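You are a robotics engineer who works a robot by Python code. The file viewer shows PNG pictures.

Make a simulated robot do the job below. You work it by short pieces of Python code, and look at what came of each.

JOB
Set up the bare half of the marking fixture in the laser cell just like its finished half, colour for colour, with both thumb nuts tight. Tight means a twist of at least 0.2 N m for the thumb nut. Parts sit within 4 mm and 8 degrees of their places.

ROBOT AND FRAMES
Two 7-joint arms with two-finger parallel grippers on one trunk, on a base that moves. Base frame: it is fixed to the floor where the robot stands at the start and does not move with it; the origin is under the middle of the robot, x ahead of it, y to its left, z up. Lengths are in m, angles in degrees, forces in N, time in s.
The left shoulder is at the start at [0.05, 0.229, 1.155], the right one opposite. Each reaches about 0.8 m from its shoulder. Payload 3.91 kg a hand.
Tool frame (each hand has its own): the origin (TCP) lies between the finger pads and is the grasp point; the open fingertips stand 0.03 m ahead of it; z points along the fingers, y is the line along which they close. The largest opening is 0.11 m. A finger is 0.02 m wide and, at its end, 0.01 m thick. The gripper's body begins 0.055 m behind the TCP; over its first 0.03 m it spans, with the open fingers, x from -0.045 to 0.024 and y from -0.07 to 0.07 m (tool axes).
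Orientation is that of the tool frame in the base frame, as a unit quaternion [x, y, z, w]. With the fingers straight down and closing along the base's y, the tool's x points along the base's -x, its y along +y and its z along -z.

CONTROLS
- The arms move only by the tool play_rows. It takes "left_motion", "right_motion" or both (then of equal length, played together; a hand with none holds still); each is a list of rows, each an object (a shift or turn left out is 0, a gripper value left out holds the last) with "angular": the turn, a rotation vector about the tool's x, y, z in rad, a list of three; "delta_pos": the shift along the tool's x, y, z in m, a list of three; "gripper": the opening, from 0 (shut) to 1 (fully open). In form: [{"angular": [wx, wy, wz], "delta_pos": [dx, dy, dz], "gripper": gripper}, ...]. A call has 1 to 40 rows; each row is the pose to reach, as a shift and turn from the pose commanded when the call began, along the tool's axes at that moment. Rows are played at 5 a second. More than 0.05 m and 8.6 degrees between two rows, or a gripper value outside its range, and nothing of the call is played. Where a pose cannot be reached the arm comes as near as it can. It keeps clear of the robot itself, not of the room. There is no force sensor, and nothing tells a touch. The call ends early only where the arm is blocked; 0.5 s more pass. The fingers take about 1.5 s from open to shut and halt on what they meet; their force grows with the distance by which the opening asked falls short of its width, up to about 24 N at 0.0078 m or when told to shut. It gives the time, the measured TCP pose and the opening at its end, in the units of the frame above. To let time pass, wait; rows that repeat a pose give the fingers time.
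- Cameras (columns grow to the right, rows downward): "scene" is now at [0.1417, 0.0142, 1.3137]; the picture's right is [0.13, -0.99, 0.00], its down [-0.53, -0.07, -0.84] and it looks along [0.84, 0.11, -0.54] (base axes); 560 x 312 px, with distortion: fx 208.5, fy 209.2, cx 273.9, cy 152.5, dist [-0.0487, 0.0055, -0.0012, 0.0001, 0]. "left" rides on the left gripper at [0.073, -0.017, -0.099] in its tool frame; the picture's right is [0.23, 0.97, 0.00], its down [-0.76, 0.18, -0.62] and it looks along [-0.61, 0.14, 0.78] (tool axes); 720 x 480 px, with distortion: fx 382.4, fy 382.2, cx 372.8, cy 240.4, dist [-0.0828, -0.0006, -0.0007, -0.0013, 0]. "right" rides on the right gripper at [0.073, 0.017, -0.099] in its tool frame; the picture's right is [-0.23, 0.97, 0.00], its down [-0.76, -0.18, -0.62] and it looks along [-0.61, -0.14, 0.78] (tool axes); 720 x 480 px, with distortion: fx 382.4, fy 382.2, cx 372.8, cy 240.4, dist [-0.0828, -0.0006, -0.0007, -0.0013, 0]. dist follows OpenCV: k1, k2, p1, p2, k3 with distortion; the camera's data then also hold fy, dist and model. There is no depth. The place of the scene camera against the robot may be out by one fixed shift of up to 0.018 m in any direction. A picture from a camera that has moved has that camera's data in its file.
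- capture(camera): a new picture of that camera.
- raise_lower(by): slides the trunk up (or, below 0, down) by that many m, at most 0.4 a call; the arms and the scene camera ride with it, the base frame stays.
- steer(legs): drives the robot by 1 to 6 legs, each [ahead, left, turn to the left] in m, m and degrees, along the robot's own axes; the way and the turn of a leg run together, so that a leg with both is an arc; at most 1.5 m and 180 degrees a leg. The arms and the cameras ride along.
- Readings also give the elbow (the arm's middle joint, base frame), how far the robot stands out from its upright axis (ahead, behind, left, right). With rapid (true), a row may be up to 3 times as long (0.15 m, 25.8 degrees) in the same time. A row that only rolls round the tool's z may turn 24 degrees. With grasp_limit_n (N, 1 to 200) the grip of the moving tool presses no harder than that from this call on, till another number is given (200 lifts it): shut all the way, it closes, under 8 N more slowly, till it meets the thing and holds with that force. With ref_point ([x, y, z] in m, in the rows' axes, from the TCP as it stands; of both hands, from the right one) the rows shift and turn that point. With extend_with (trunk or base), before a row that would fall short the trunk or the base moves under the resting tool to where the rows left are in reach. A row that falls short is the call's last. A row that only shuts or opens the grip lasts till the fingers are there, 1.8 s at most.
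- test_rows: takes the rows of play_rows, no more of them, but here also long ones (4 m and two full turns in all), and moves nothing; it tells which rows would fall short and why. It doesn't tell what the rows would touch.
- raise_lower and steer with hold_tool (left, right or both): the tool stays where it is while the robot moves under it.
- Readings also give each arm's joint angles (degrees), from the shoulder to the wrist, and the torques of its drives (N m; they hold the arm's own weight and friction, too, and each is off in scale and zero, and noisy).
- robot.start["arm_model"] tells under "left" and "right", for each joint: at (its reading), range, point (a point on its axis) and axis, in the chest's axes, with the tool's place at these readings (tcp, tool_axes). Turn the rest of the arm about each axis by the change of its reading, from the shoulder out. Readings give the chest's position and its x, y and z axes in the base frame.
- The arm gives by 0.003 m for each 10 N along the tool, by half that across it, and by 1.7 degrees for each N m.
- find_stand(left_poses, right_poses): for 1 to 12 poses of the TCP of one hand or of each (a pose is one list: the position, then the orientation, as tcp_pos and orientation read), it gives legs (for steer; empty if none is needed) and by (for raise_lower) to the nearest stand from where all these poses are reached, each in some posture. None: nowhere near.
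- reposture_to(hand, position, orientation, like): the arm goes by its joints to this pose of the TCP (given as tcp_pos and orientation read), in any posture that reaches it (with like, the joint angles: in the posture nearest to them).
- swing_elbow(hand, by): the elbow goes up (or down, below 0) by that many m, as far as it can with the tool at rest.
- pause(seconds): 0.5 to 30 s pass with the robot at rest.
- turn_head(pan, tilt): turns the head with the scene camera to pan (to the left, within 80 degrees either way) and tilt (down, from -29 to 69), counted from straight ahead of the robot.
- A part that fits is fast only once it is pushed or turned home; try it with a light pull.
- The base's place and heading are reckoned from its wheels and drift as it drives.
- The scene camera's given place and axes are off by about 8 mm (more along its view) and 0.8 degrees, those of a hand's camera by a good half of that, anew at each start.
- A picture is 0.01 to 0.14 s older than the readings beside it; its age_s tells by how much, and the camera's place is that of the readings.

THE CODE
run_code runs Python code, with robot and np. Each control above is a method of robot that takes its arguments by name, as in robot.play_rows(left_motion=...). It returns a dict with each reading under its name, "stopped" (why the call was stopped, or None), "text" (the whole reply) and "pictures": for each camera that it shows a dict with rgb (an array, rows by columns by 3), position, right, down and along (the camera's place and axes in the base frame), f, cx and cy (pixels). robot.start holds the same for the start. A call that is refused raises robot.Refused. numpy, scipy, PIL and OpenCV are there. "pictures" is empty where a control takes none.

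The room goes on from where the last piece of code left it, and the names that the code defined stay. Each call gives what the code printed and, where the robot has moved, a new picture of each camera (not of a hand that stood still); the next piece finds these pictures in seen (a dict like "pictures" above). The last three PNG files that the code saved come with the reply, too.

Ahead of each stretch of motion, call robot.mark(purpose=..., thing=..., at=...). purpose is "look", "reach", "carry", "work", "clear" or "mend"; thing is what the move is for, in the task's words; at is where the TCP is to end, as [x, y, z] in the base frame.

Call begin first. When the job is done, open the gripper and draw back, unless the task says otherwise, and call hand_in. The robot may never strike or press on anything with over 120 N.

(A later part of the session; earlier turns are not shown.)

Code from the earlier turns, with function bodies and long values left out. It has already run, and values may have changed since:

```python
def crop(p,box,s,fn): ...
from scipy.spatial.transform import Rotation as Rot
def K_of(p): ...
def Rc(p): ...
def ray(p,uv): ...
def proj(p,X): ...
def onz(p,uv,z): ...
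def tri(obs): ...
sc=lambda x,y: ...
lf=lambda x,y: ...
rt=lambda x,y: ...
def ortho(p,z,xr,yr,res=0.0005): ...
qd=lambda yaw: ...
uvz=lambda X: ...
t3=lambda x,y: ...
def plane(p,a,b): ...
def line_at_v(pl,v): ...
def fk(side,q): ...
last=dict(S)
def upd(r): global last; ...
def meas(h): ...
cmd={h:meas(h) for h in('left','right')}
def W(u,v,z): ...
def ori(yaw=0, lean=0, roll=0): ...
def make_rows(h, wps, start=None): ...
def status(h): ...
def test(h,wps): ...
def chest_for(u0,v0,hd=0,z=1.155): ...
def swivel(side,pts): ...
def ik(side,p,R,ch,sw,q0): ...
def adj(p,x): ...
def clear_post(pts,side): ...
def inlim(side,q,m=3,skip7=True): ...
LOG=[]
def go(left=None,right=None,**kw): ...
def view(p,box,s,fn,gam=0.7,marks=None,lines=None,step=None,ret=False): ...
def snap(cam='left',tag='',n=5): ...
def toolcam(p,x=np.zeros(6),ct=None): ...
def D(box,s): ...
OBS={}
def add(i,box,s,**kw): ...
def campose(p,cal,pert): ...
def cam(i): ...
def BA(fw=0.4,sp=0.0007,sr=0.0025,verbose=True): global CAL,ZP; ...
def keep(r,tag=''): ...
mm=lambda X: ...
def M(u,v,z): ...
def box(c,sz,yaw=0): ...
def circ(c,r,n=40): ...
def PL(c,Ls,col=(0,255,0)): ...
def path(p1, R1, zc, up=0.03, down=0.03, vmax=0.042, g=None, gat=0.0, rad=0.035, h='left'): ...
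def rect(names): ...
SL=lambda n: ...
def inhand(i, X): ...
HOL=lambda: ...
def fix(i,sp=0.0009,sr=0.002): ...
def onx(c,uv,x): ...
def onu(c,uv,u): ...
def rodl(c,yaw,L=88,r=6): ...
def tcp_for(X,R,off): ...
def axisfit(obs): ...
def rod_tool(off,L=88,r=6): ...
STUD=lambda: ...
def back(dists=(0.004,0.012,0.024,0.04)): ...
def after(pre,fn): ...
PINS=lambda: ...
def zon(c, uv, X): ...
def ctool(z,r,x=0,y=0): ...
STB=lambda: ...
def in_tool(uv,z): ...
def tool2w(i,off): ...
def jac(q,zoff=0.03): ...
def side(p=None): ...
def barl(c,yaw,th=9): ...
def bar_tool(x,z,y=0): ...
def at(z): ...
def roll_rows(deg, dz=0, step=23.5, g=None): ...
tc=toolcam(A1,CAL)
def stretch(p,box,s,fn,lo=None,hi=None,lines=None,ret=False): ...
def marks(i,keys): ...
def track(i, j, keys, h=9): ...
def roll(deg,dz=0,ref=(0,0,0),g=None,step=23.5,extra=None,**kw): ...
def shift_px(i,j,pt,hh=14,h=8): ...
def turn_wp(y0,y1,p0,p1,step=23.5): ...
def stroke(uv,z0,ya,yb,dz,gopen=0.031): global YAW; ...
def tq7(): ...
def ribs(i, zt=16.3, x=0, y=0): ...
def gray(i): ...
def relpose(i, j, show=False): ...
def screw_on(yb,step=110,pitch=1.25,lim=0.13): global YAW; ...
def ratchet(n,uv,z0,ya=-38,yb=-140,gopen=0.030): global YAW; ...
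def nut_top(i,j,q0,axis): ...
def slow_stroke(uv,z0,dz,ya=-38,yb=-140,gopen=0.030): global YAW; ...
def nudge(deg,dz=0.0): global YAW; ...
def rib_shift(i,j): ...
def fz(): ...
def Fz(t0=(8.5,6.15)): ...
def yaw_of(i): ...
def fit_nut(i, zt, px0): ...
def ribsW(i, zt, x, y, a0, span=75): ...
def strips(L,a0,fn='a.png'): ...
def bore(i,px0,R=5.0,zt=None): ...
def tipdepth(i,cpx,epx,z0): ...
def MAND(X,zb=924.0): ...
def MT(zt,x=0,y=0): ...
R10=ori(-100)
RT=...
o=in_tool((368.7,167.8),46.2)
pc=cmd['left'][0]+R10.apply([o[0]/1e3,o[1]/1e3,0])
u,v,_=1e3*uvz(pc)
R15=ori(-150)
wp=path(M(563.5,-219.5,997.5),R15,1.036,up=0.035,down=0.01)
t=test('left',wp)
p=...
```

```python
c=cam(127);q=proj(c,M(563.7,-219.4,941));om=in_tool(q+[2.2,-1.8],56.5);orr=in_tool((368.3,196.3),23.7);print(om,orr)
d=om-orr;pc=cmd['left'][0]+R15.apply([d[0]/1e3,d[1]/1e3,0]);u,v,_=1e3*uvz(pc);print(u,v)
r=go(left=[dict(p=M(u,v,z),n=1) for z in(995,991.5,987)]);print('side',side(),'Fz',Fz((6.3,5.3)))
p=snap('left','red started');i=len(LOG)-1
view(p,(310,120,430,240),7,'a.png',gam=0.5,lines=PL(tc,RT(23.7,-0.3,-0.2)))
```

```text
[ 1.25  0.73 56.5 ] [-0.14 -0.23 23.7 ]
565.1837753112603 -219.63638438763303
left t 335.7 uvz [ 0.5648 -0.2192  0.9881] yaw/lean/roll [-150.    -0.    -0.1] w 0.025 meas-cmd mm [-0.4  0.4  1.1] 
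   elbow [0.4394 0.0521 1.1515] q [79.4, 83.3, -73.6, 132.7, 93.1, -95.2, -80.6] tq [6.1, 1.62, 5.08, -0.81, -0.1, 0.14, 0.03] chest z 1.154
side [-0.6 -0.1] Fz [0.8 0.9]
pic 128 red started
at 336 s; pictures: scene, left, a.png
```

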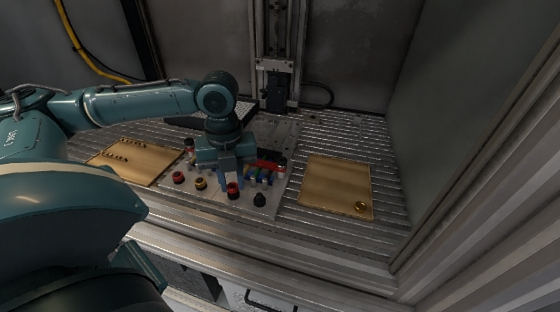

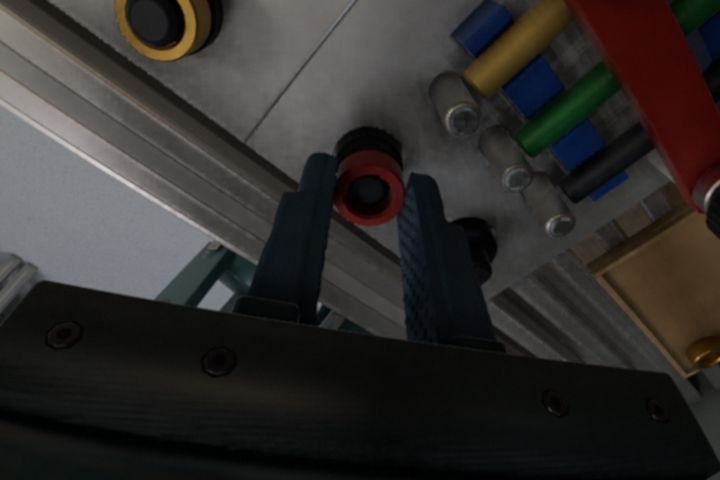

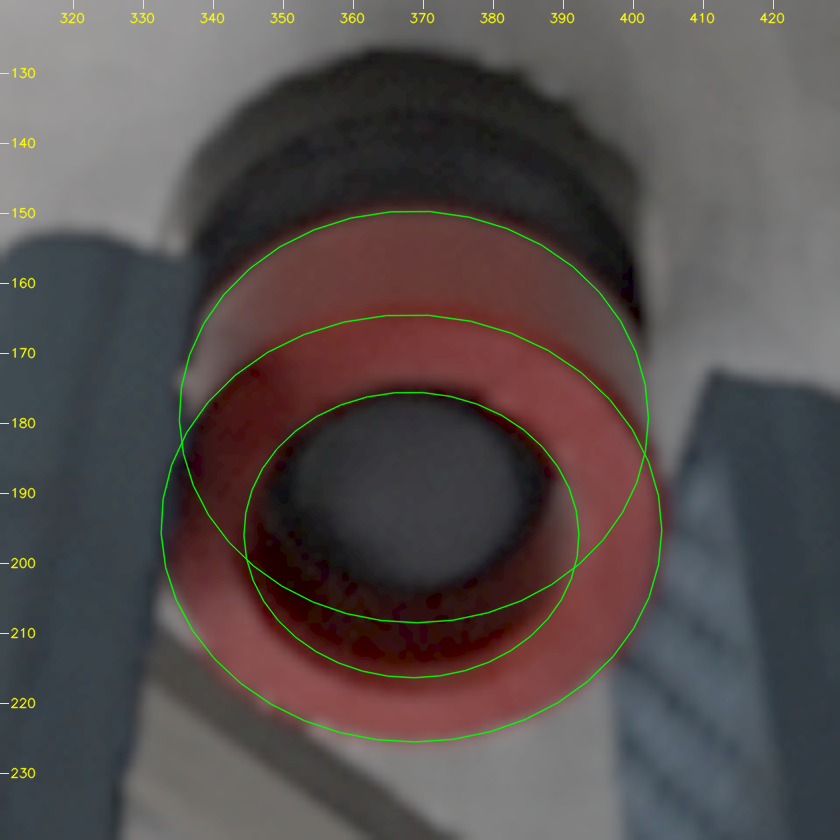

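```python
u-=0.2
r=go(left=[dict(p=M(u,v,z),n=1) for z in(981,976.5,973.5)]);print('side',side(),'Fz',Fz((6.3,5.3)))
p=snap('left','red down');i=len(LOG)-1
OBS[127]=dict(bpL=(463,104.3),bpM=(514.5,160.6),bpR=(556.5,207.6),clF=(255,127.5));fix(127)
track(i,127,['bpL','bpM','bpR','clF'],h=11);fix(i,sp=0.003);print('tcp',mm(tool2w(i,[0,0,0])),shift_px(i,128,(369,163),hh=10))
view(p,(310,120,430,240),7,'a.png',gam=0.5,lines=PL(tc,RT(23.7,-0.3,-0.2)))
```

```text
left t 336.6 uvz [ 0.5647 -0.2219  0.9784] yaw/lean/roll [-149.9   -0.1    0. ] w 0.0254 meas-cmd mm [-0.2 -2.3  4.9] 
   elbow [0.4392 0.0531 1.1485] q [78.0, 83.3, -74.4, 132.9, 91.4, -93.6, -80.5] tq [4.08, 0.6, 2.88, -0.49, -0.18, 0.3, 0.17] chest z 1.1542
side [-1.2  0.5] Fz [8.4 9.6]
pic 129 red down
fix 127 [-0.8  0.3  0.3] [0.01 0.07 0.08] {'bpL': [0.1, -0.3], 'bpM': [-0.2, -0.2], 'bpR': [-0.0, 0.1], 'clF': [-0.1, 0.6]}
fix 129 [ 0.8 -0.3  5.3] [0.09 0.17 0.05] {'bpL': [1.2, -0.7], 'bpR': [-0.8, -0.1], 'clF': [-0.4, 1.9]}
tcp [ 565.8 -219.9  978.8] [2.38 0.77 0.8 ]
at 337 s; pictures: scene, left, a.png
```

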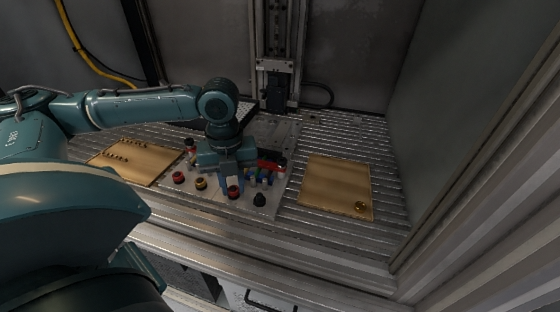

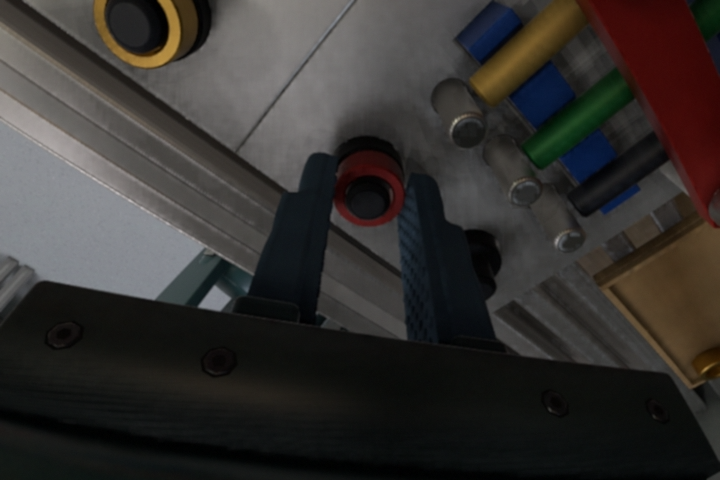

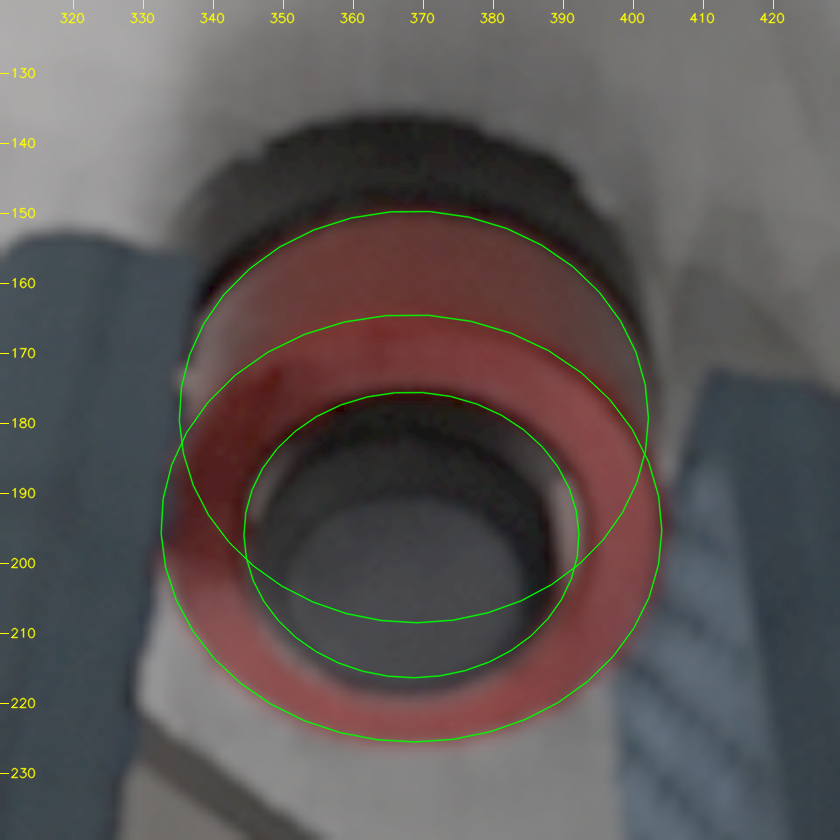

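```python
robot.mark(purpose='clear',thing='red ring',at=M(u,v,1000).tolist())
r=go(left=[dict(p=M(u,v,977.5),n=1),dict(g=0.034,n=1)])
R11=ori(-115)
wp=path(M(623.2,-502.6,982),R11,1.012,up=0.018,down=0.010)
t=test('left',wp+[dict(p=M(623.2,-502.6,959),n=1)])
print(np.round([mm(w['p']) for w in wp]))
if 'every row' in t['text']:
    robot.mark(purpose='reach',thing='gold ring',at=M(623.2,-502.6,960).tolist())
    print('ready')
```

```text
left t 337.3 uvz [ 0.5646 -0.2219  0.9783] yaw/lean/roll [-149.9   -0.1    0. ] w 0.034 meas-cmd mm [-0.3 -2.3  0.8] 
   elbow [0.4414 0.0533 1.1475] q [78.0, 83.3, -74.3, 133.0, 91.4, -93.7, -80.4] tq [6.14, 1.27, 5.52, -0.48, 0.0, 0.04, 0.06] chest z 1.1539
13 every row is in reach
[[ 565. -220.  990.]
 [ 566. -226. 1010.]
 [ 572. -256. 1012.]
 [ 580. -295. 1012.]
 [ 589. -336. 1012.]
 [ 597. -377. 1012.]
 [ 606. -417. 1012.]
 [ 613. -452. 1012.]
 [ 619. -480. 1012.]
 [ 623. -500. 1005.]
 [ 623. -503.  990.]
 [ 623. -503.  982.]]
ready
at 337 s; pictures: scene, left
```

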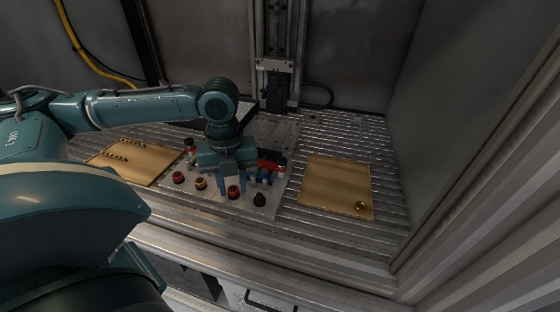

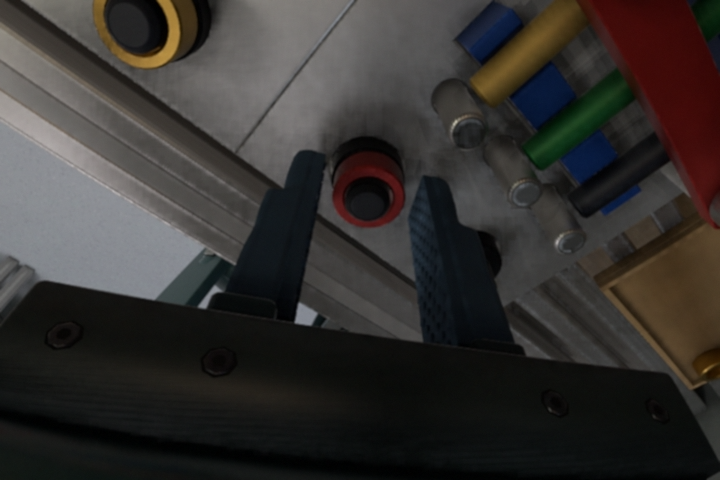

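```python
snap('left','red released')
r=go(left=wp)
p=snap('left','gold hover');i=len(LOG)-1
view(p,(290,90,470,250),6,'a.png',gam=0.55,lines=PL(tc,RT(46.5)))
```

```text
pic 130 red released
left t 340.2 uvz [ 0.6232 -0.5036  0.9829] yaw/lean/roll [-115.1    0.1   -0.2] w 0.034 meas-cmd mm [ 0.  -1.   0.9] 
   elbow [ 0.5957 -0.206   1.1372] q [86.2, 25.4, -81.8, 94.1, 87.2, -96.8, -26.9] tq [14.96, 0.15, 6.68, 0.37, 0.03, 0.09, 0.05] chest z 1.1539
pic 131 gold hover
at 340 s; pictures: scene, left, a.png
```

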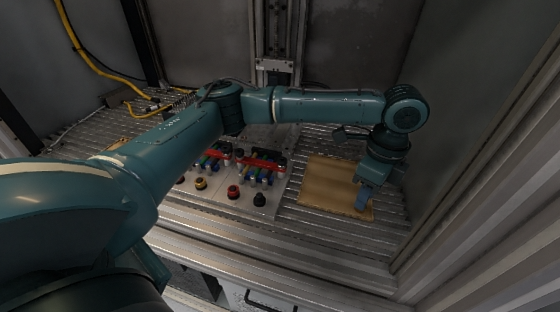

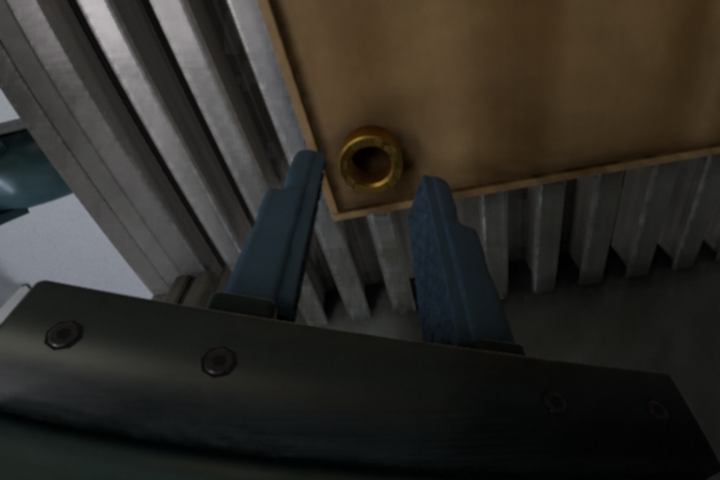

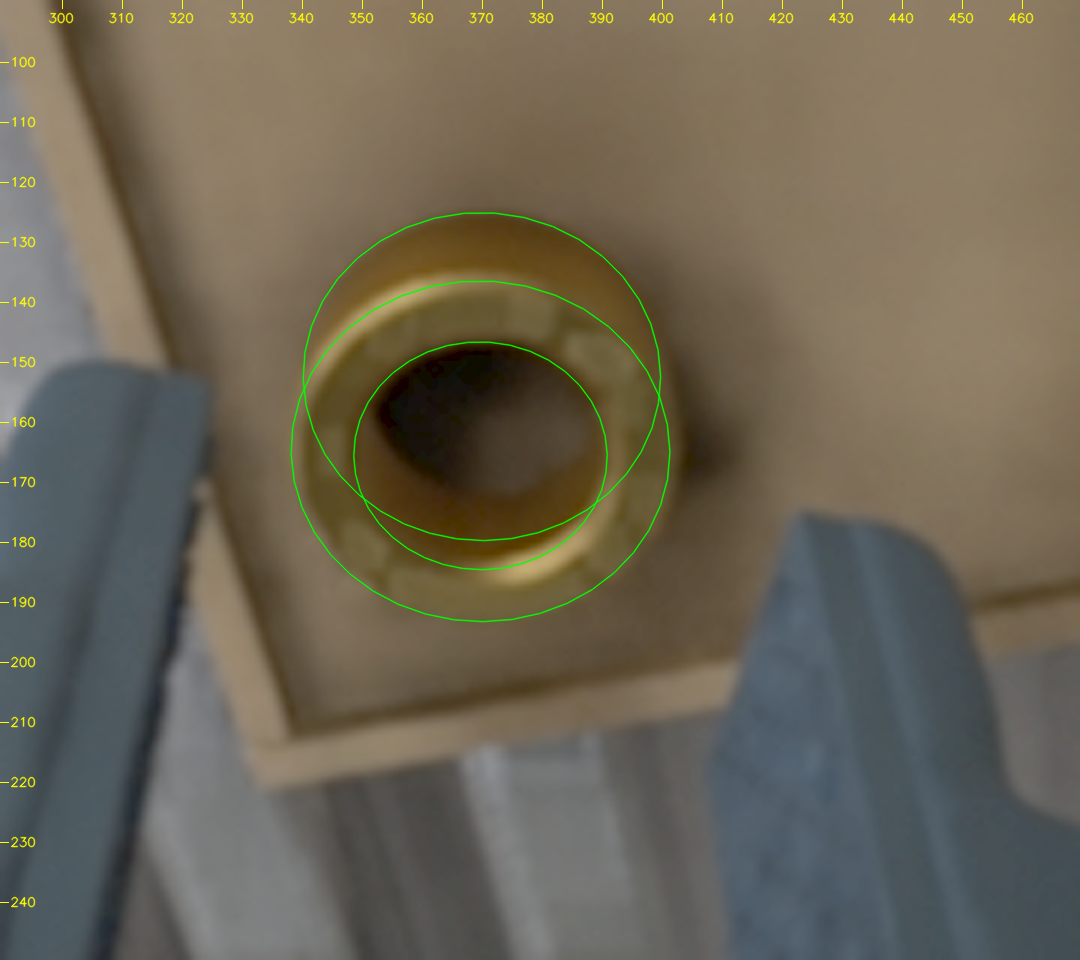

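```python
o=in_tool((371,165),46.5);print(o)
pc=cmd['left'][0]+R11.apply([o[0]/1e3,o[1]/1e3,0]);u,v,_=1e3*uvz(pc);print(u,v)
r=go(left=[dict(p=M(u,v,972),n=1),dict(p=M(u,v,963),n=1),dict(p=M(u,v,959),n=1),dict(g=0,n=1)])
p=snap('left','gold grip');print(side())
if 0.023<last['left_width']<0.027:
    robot.mark(purpose='carry',thing='gold ring',at=M(564.5,-283.1,978).tolist())
    r=go(left=path(M(565.2,-283.9,998),R15,1.014,up=0.025,down=0.004))
    p=snap('left','gold over peg');i=len(LOG)-1;c=cam(i)
    view(p,(310,100,430,240),7,'a.png',gam=0.5,lines=PL(tc,RT(23.7))+PL(tc,[ctool(57,13.8),ctool(64.5,14.3),ctool(39.5,6),ctool(41.5,8)],(255,0,255)))
```

```text
[ 0.6   0.44 46.5 ]
623.8523463833407 -502.2421673629439
left t 341.8 uvz [ 0.6254 -0.5032  0.96  ] yaw/lean/roll [-115.     0.1   -0.2] w 0.0254 meas-cmd mm [ 1.6 -1.   1. ] 
   elbow [ 0.5946 -0.2052  1.1262] q [83.9, 25.6, -82.9, 93.9, 85.1, -94.8, -27.1] tq [13.53, 0.16, 5.95, 0.36, -0.07, 0.19, 0.19] chest z 1.1539
pic 132 gold grip
[-0.5  0.3]
left t 344.4 uvz [ 0.5656 -0.2845  0.9988] yaw/lean/roll [-150.    -0.1    0. ] w 0.0249 meas-cmd mm [ 0.4 -0.6  0.8] 
   elbow [0.5045 0.005  1.1439] q [83.2, 69.0, -74.6, 130.7, 94.0, -98.5, -68.4] tq [8.63, 0.47, 5.49, -0.74, 0.0, 0.12, 0.12] chest z 1.1521
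pic 133 gold over peg
at 344 s; pictures: scene, left, a.png
```

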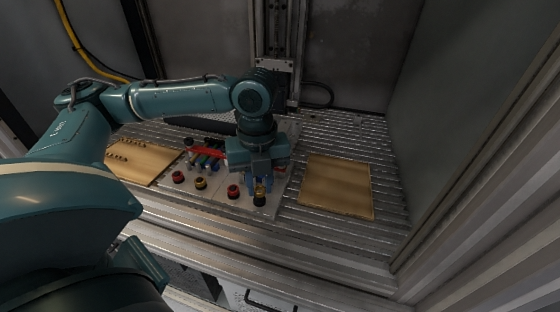

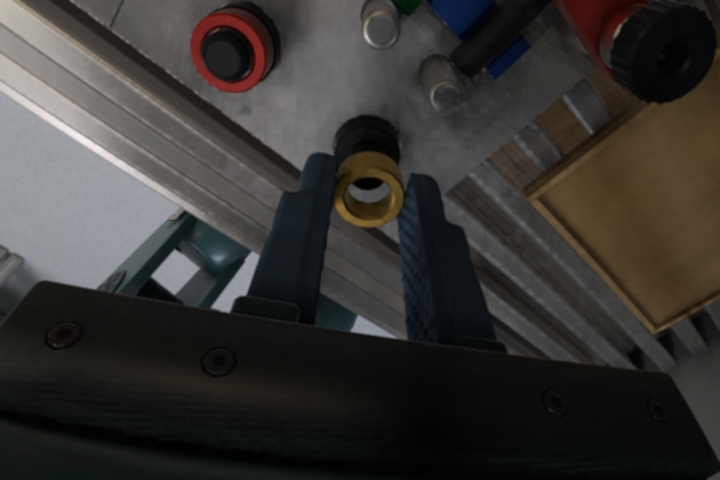

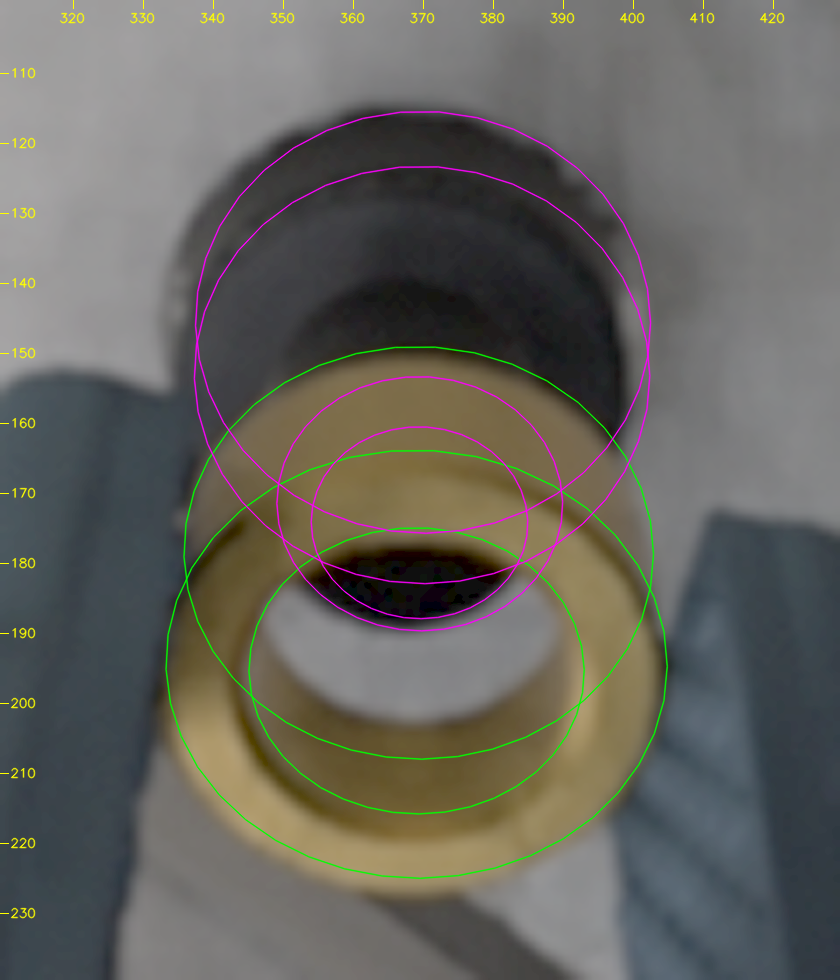

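```python
pc=cmd['left'][0]+R15.apply([0.0006,-0.001,0]);u,v,_=1e3*uvz(pc);print(u,v)
r=go(left=[dict(p=M(u,v,z),n=1) for z in(995.5,991.5,987)]);print('side',side(),'Fz',Fz((8.6,5.45)))
p=snap('left','gold started');i=len(LOG)-1
if Fz((8.6,5.45)).mean()<3.5 and np.abs(side()).max()<3:
    r=go(left=[dict(p=M(u,v,z),n=1) for z in(981,977,974.5)]);print('side',side(),'Fz',Fz((8.6,5.45)))
    p=snap('left','gold down')
view(p,(310,120,430,240),7,'a.png',gam=0.5,lines=PL(tc,RT(23.7,-0.8,-0.2)))
```

```text
565.2196152422706 -282.73397459621555
left t 345.4 uvz [ 0.5648 -0.2835  0.987 ] yaw/lean/roll [-149.9   -0.1    0. ] w 0.0249 meas-cmd mm [-0.5 -0.7  0. ] 
   elbow [0.5002 0.006  1.1382] q [81.7, 69.4, -75.3, 130.9, 92.3, -97.2, -68.7] tq [8.3, 1.05, 5.09, -0.29, -0.1, 0.16, 0.04] chest z 1.1521
side [-0.6  0.1] Fz [1.  1.4]
pic 134 gold started
left t 346.4 uvz [ 0.566  -0.2837  0.9771] yaw/lean/roll [-150.    -0.3    0.2] w 0.0252 meas-cmd mm [ 0.8 -1.   2.6] 
   elbow [0.4965 0.0077 1.1377] q [80.2, 69.7, -76.0, 131.2, 90.4, -95.7, -69.0] tq [5.95, 1.02, 3.31, -0.19, -0.02, -0.1, 0.1] chest z 1.1522
side [-0.1 -1. ] Fz [9.2 8.3]
pic 135 gold down
at 346 s; pictures: scene, left, a.png
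```

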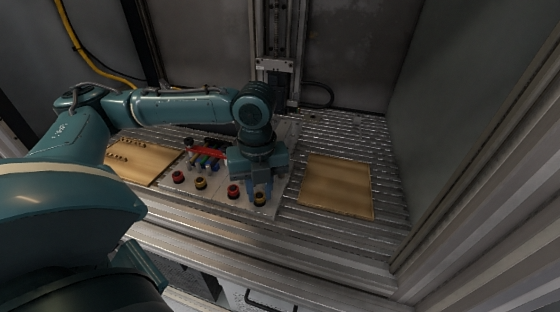

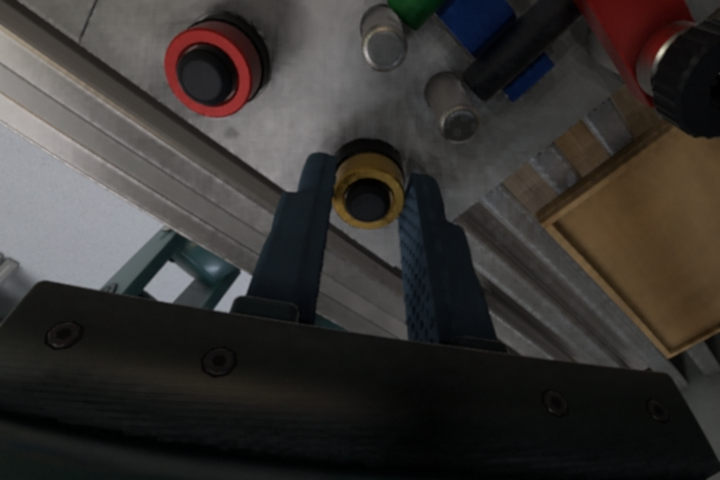

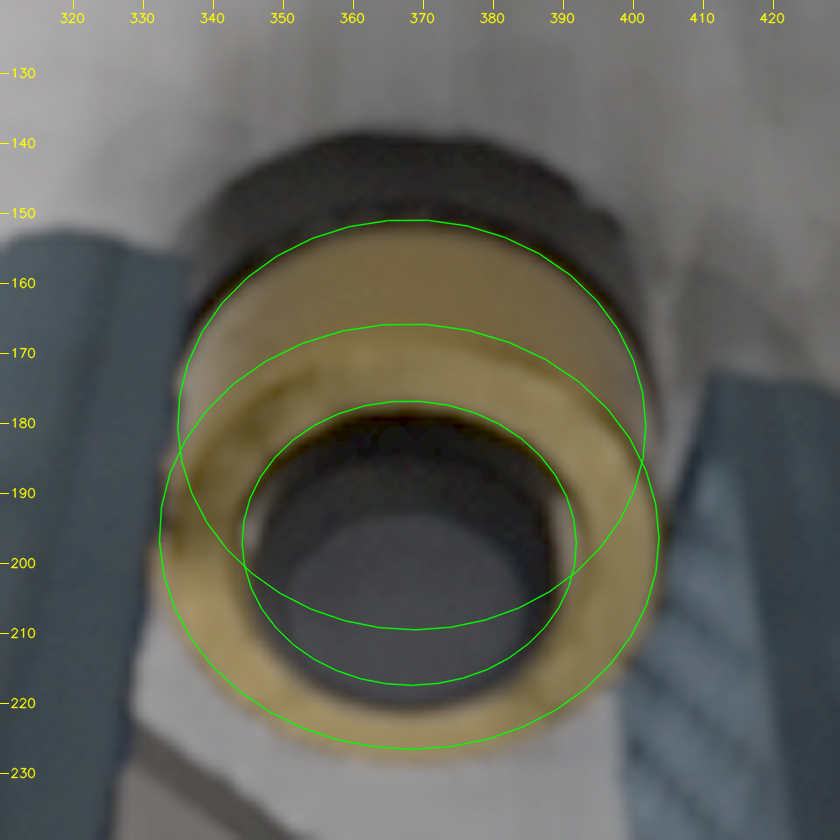

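```python
PE=M(500,-85,1125);RE=ori(-105)
pre=[dict(p=M(u,v,977),n=1),dict(g=0.036,n=1)]
def retreat():
    p0,R0=cmd['left'];a=p0+[0,0,0.03];t=np.array([0.12,0.26,0.4,0.54,0.68,0.8,0.9,0.97,1.0]);b=p0+[0,0,0.135]
    rv=(R0.inv()*RE).as_rotvec()
    return [dict(p=p0+[0,0,0.012],n=1),dict(p=a,n=1)]+[dict(p=(1-k)**2*a+2*k*(1-k)*b+k*k*PE,R=R0*Rot.from_rotvec(rv*k),n=1,**({'g':0.11} if k>0.2 else {})) for k in t]
wp=after(pre,retreat);print(np.round([mm(w['p']) for w in wp if 'p' in w]))
t=test('left',wp)
if 'every row' in t['text']:
    robot.mark(purpose='clear',thing='gold ring',at=PE.tolist())
    r=go(left=pre);r=go(left=retreat())
    p=snap('left','final');s=snap('scene','final scene')
    view(p,(200,20,680,340),3,'a.png',gam=0.6);view(s,(160,130,320,230),9,'b.png',gam=0.6)
```

```text
[[ 565. -283.  977.]
 [ 565. -283.  989.]
 [ 565. -283. 1007.]
 [ 564. -280. 1031.]
 [ 561. -269. 1055.]
 [ 555. -251. 1076.]
 [ 546. -225. 1094.]
 [ 535. -191. 1107.]
 [ 524. -156. 1116.]
 [ 512. -123. 1122.]
 [ 504.  -97. 1124.]
 [ 500.  -85. 1125.]]
13 every row is in reach
left t 347.1 uvz [ 0.5649 -0.2819  0.9762] yaw/lean/roll [-150.    -0.2    0.2] w 0.0361 meas-cmd mm [-0.3  0.9 -0.8] 
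   elbow [0.5003 0.013  1.141 ] q [80.2, 69.9, -76.0, 131.3, 90.5, -95.8, -68.9] tq [8.91, 0.82, 5.42, -0.41, 0.07, 0.09, 0.08] chest z 1.1521
left t 349.3 uvz [ 0.5285 -0.1724  1.1122] yaw/lean/roll [-116.3    0.2   -0.1] w 0.11 meas-cmd mm [ 28.5 -87.4 -12.8] 
   elbow [0.4101 0.0685 1.1683] q [96.1, 89.4, -61.6, 131.3, 114.6, -115.0, -48.8] tq [4.98, -0.68, 4.72, -1.95, 0.12, 0.01, 0.13] chest z 1.1553
pic 136 final
pic 137 final scene
at 349 s; pictures: scene, left, a.png, b.png
```

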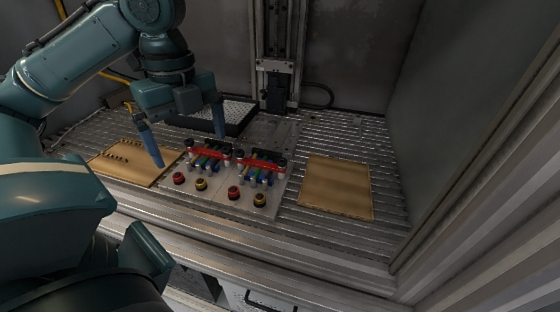

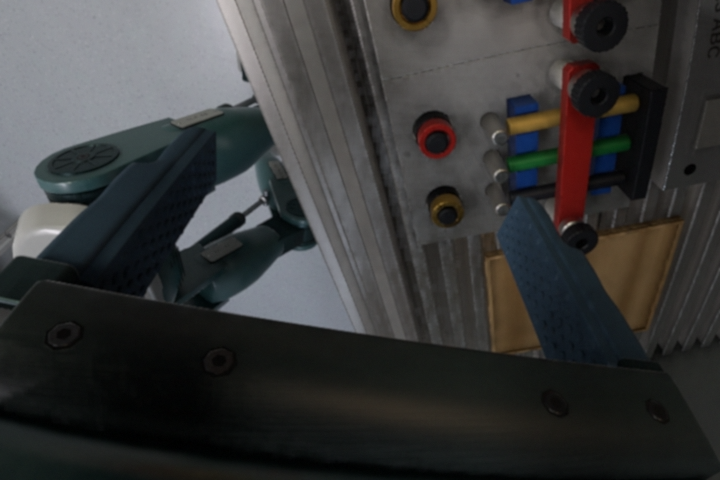

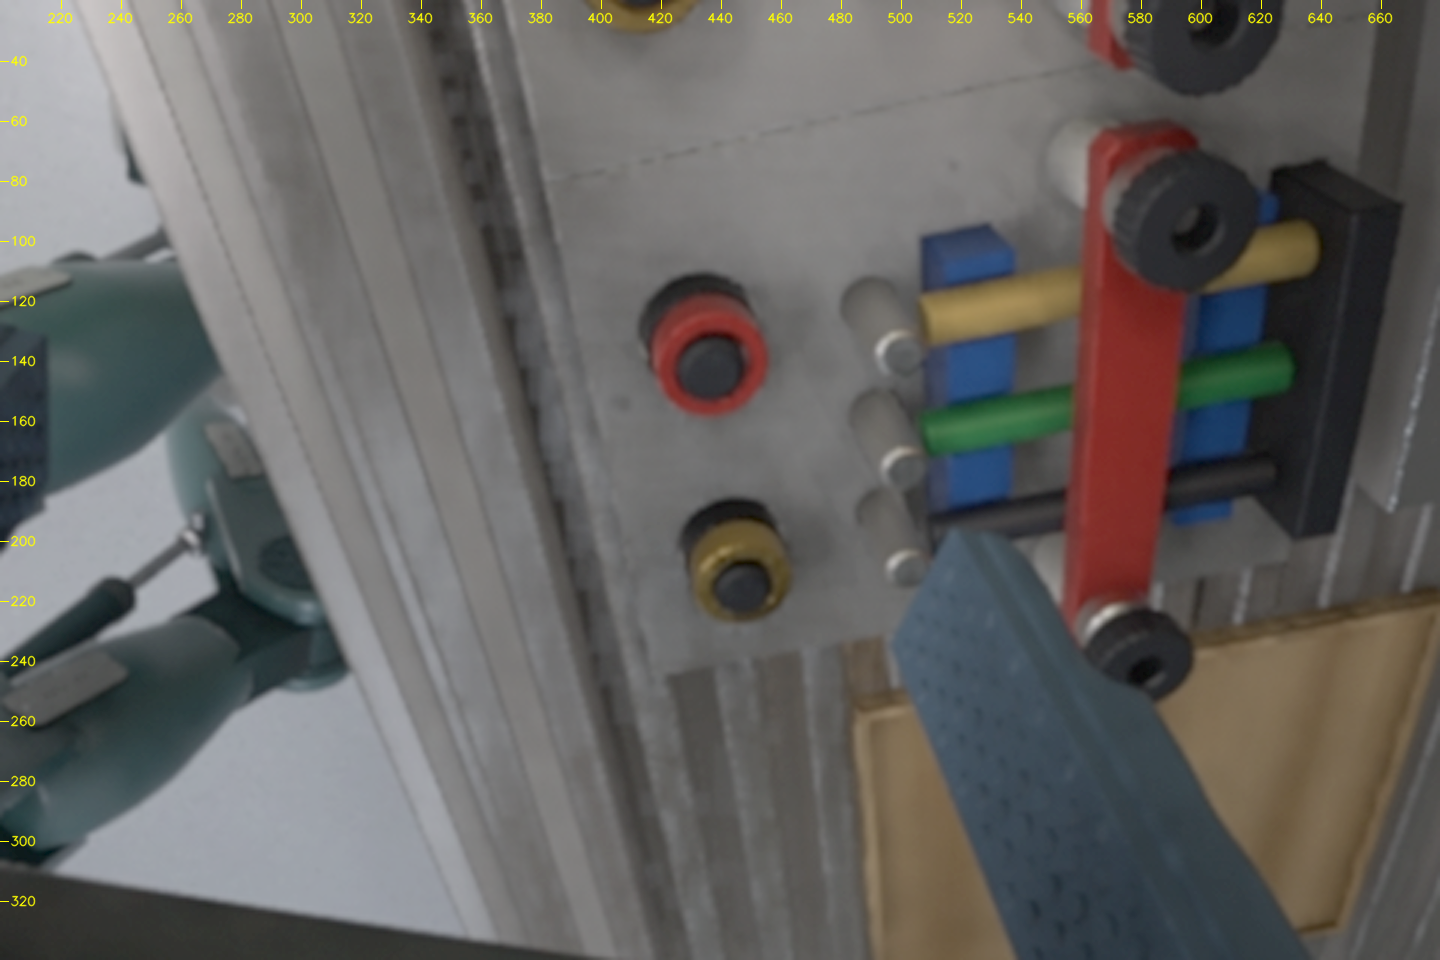

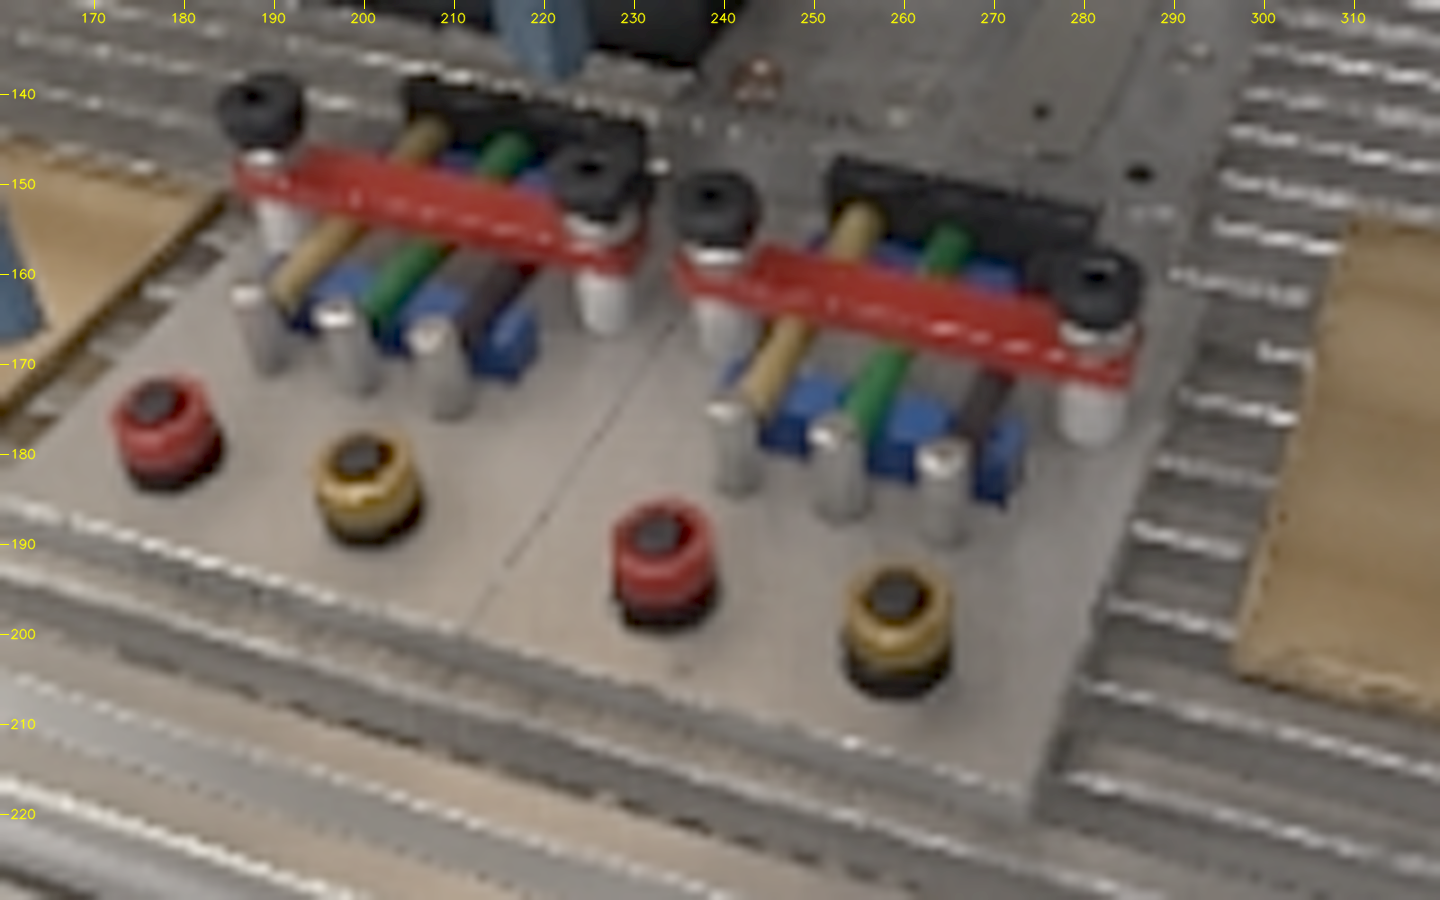

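```python
print(r['stopped'],'|',r['text'][:400])
cmd['left']=meas('left');LOG[136]['cmd']=cmd['left']
add(136,(200,20,680,340),3,bpL=(899,351),bpM=(905,467),bpR=(906,568),clF=(545,182),cFR=(666,676))
OBS[136]['bh']=(689.5,169.5)
fix(136,sp=0.002,sr=0.004)
f=D((200,20,680,340),3);c=cam(136)
for nm,q,z in[('red peg',(712,368),958.3),('gold peg',(741,586),958.3),('nut L',(1194,226),988.8),('nut R',(1147,667),989)]:
    print(nm,mm(onz(c,f(*q),z/1e3)))
view(LOG[111],(40,0,380,290),4,'a.png',gam=0.6)
view(LOG[112],(120,0,420,260),4,'b.png',gam=0.6)
```

```text
None | t: 349.3
left_tcp_pos: [0.5504, -0.078, 1.1122]
left_orientation: [0.8, 0.6, -0.002, 0.0]
left_width: 0.11
left_joint angles: [96.1, 89.4, -61.6, 131.3, 114.6, -115.0, -48.8]
left_joint torques: [4.98, -0.68, 4.72, -1.95, 0.12, 0.01, 0.13]
left_elbow: [0.392, 0.1387, 1.1683]
left hand out of reach, approached as far as the arm can: row 8 (row 8: joint 6 at its end (1 is at the shoulder); short by 
fix 136 [1.4 0.1 0.8] [ 0.06  0.09 -0.  ] {'bpL': [0.0, 0.3], 'bpM': [-0.4, -0.1], 'bpR': [0.6, 0.2], 'clF': [0.7, 0.0], 'cFR': [-3.7, 0.1], 'bh': [0.1, -0.6]}
red peg [ 564.8 -219.3  958.3]
gold peg [ 564.6 -281.7  958.3]
nut L [ 657.6 -194.4  988.8]
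nut R [ 659.3 -305.5  989. ]
at 349 s; pictures: a.png, b.png
```

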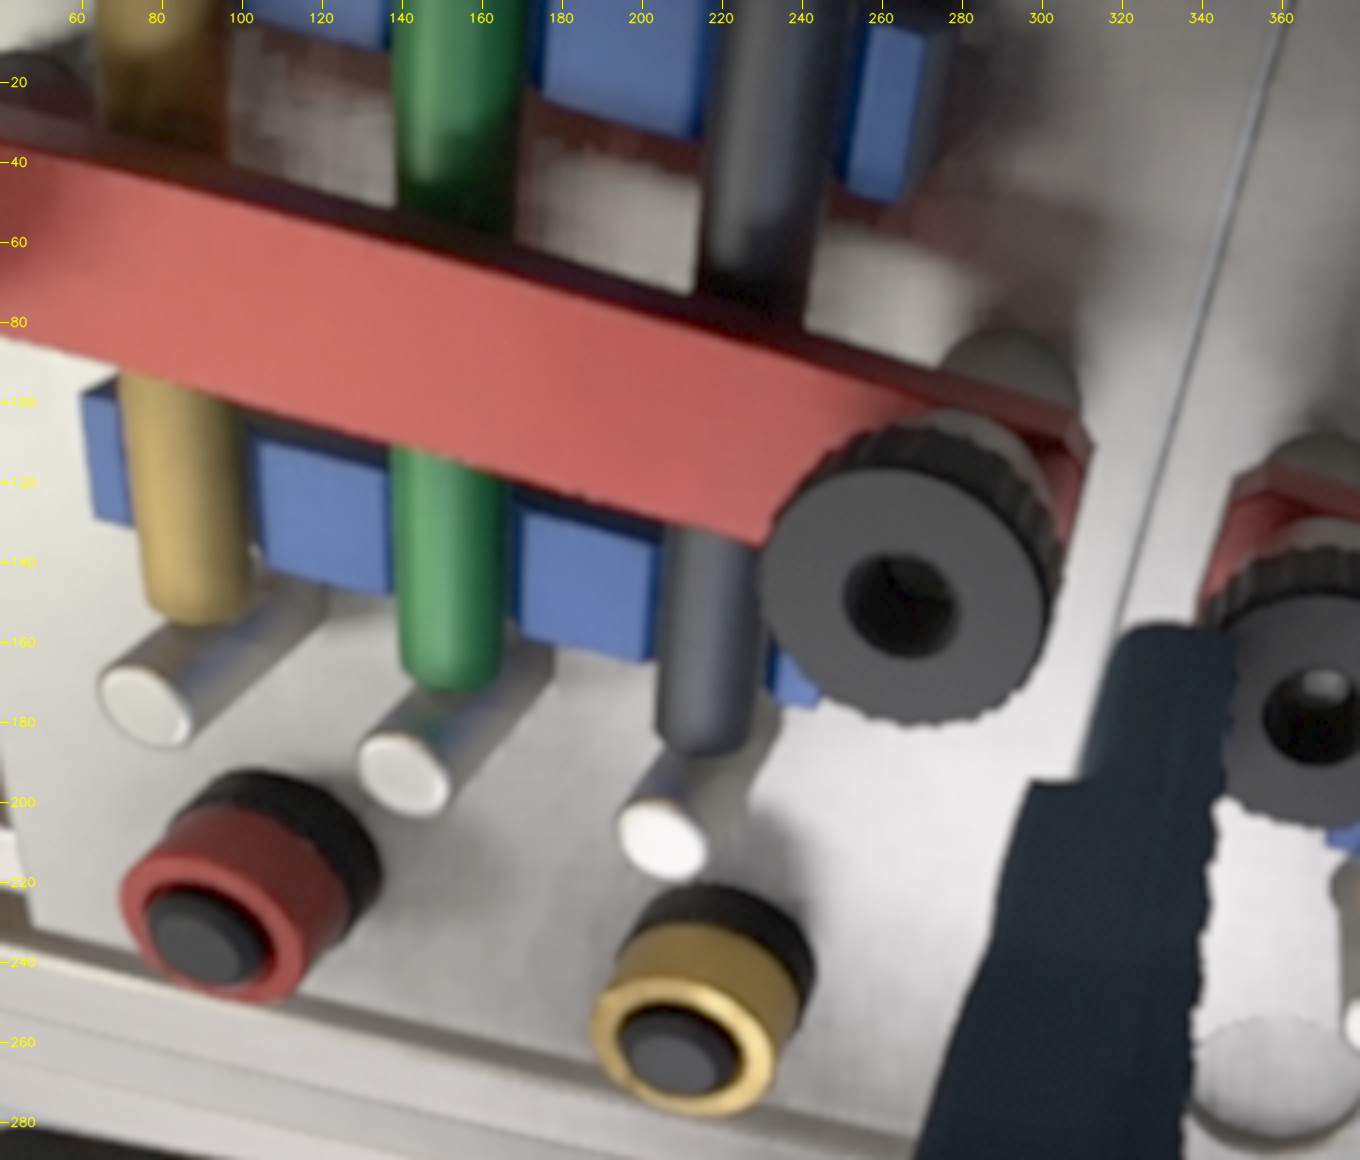

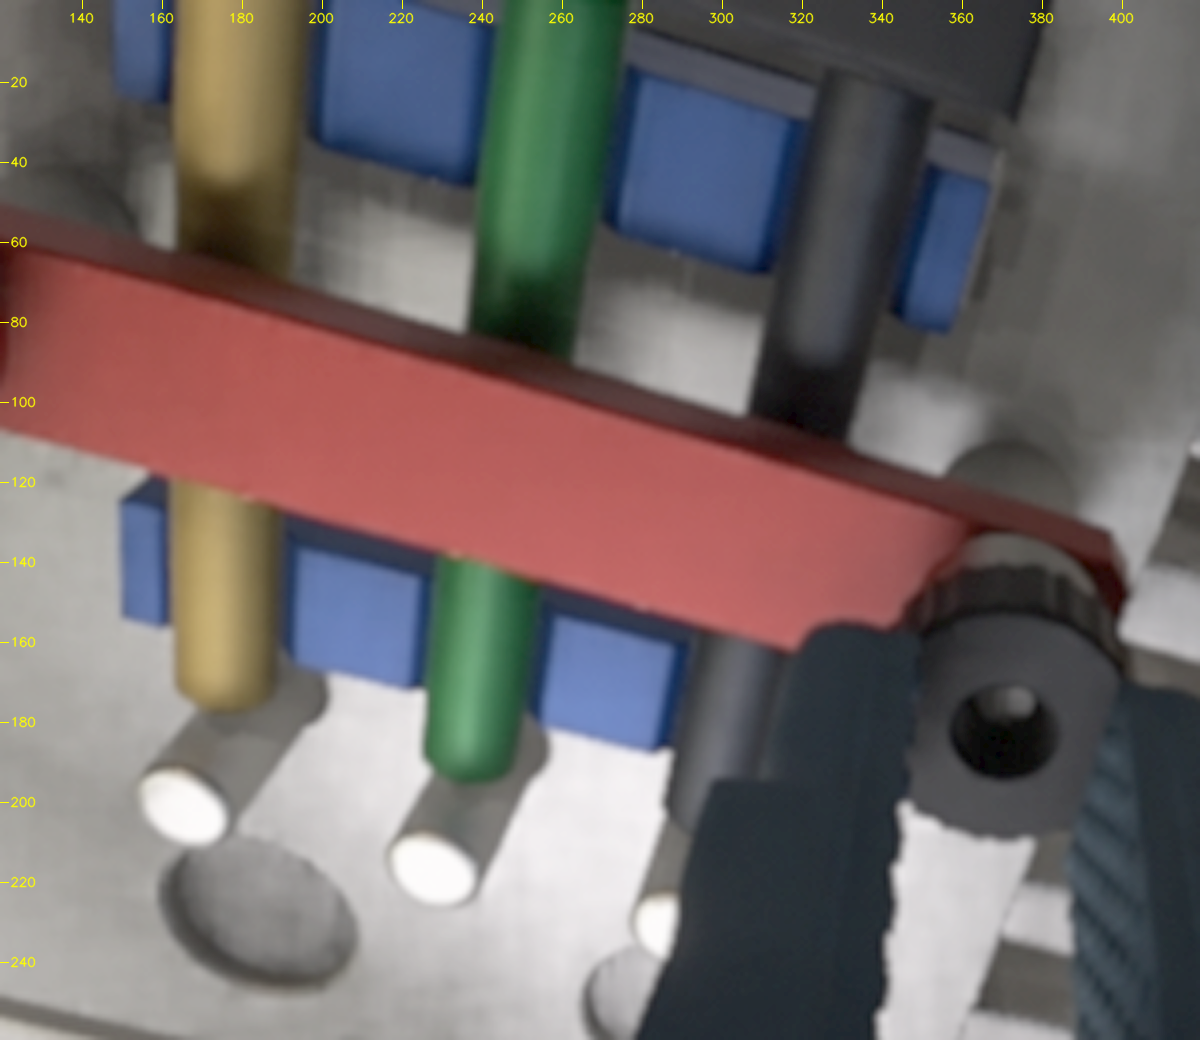

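```python
LOG[111]['cmd']=(M(654.6,-194.6,1019.3),ori(-174.6,-0.9,0.4))
add(111,(40,0,380,290),4,fnR=(902,606),pL=(1277,1078),fp1=(662,839),fp2=(404,773))
OBS[111].pop('fp1');OBS[111].pop('fp2');OBS[111]['bh']=OBS[111].get('bh',None);OBS[111].pop('bh')
fix(111,sp=0.002,sr=0.004)
add(112,(120,0,420,260),4,pL=(258,915),bpL=(184,806),bpM=(433,869));fix(112,sp=0.001)
def pin_h(i,top,edge,r_=6.3):
    c=cam(i);E=onz(c,edge,0.9335);o=c['position'];best=[]
    for z in np.arange(0.955,0.972,0.0001):
        T=onz(c,top,z);T[2]=0.9335;q=proj(c,circ(T,r_,200));k=q[:,0].argmax();best.append((abs(q[k,0]-edge[0]),z,T))
    b=min(best,key=lambda x:x[0]);return round(b[1]*1e3,1),mm(b[2])[:2]
f1=D((40,0,380,290),4);f2=D((120,0,420,260),4)
print('finished pins',pin_h(111,f1(146,704),f1(330,590)),pin_h(111,f1(404,773),f1(555,665)),pin_h(111,f1(662,839),f1(783,725)))
print('my pins',pin_h(112,f2(184,806),f2(329,700)),pin_h(112,f2(433,869),f2(549,750)))
zr=0.953
print('finished rod ends',[mm(onz(cam(111),f1(*q),zr))[:2] for q in[(198,626),(451,692),(702,757)]])
print('my rod ends',[mm(onz(cam(112),f2(*q),zr))[:2] for q in[(226,713),(469,783)]])
```

```text
fix 111 [ 1.6 -0.6  4. ] [-0.13  0.21 -0.01] {'fnR': [-0.0, -0.2], 'pL': [0.1, 0.4]}
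fix 112 [ 0.4  0.1 -0.8] [-0.06 -0.03  0.04] {'pL': [1.2, 0.0], 'bpL': [-0.1, -0.0], 'bpM': [-0.6, -0.1]}
finished pins (np.float64(964.2), array([604.7, -69.2])) (np.float64(963.3), array([603.7, -99.1])) (np.float64(963.5), array([ 604. , -129.8]))
my pins (np.float64(964.8), array([ 606.1, -221.3])) (np.float64(965.5), array([ 606.7, -251.3]))
finished rod ends [array([609.4, -69.5]), array([ 609.6, -100.2]), array([ 609.8, -130.8])]
my rod ends [array([ 612.4, -221.6]), array([ 611.4, -251.6])]
at 349 s; pictures: none, as the robot has not moved
```

Request:
hand_in()

```text
Handed in.
```

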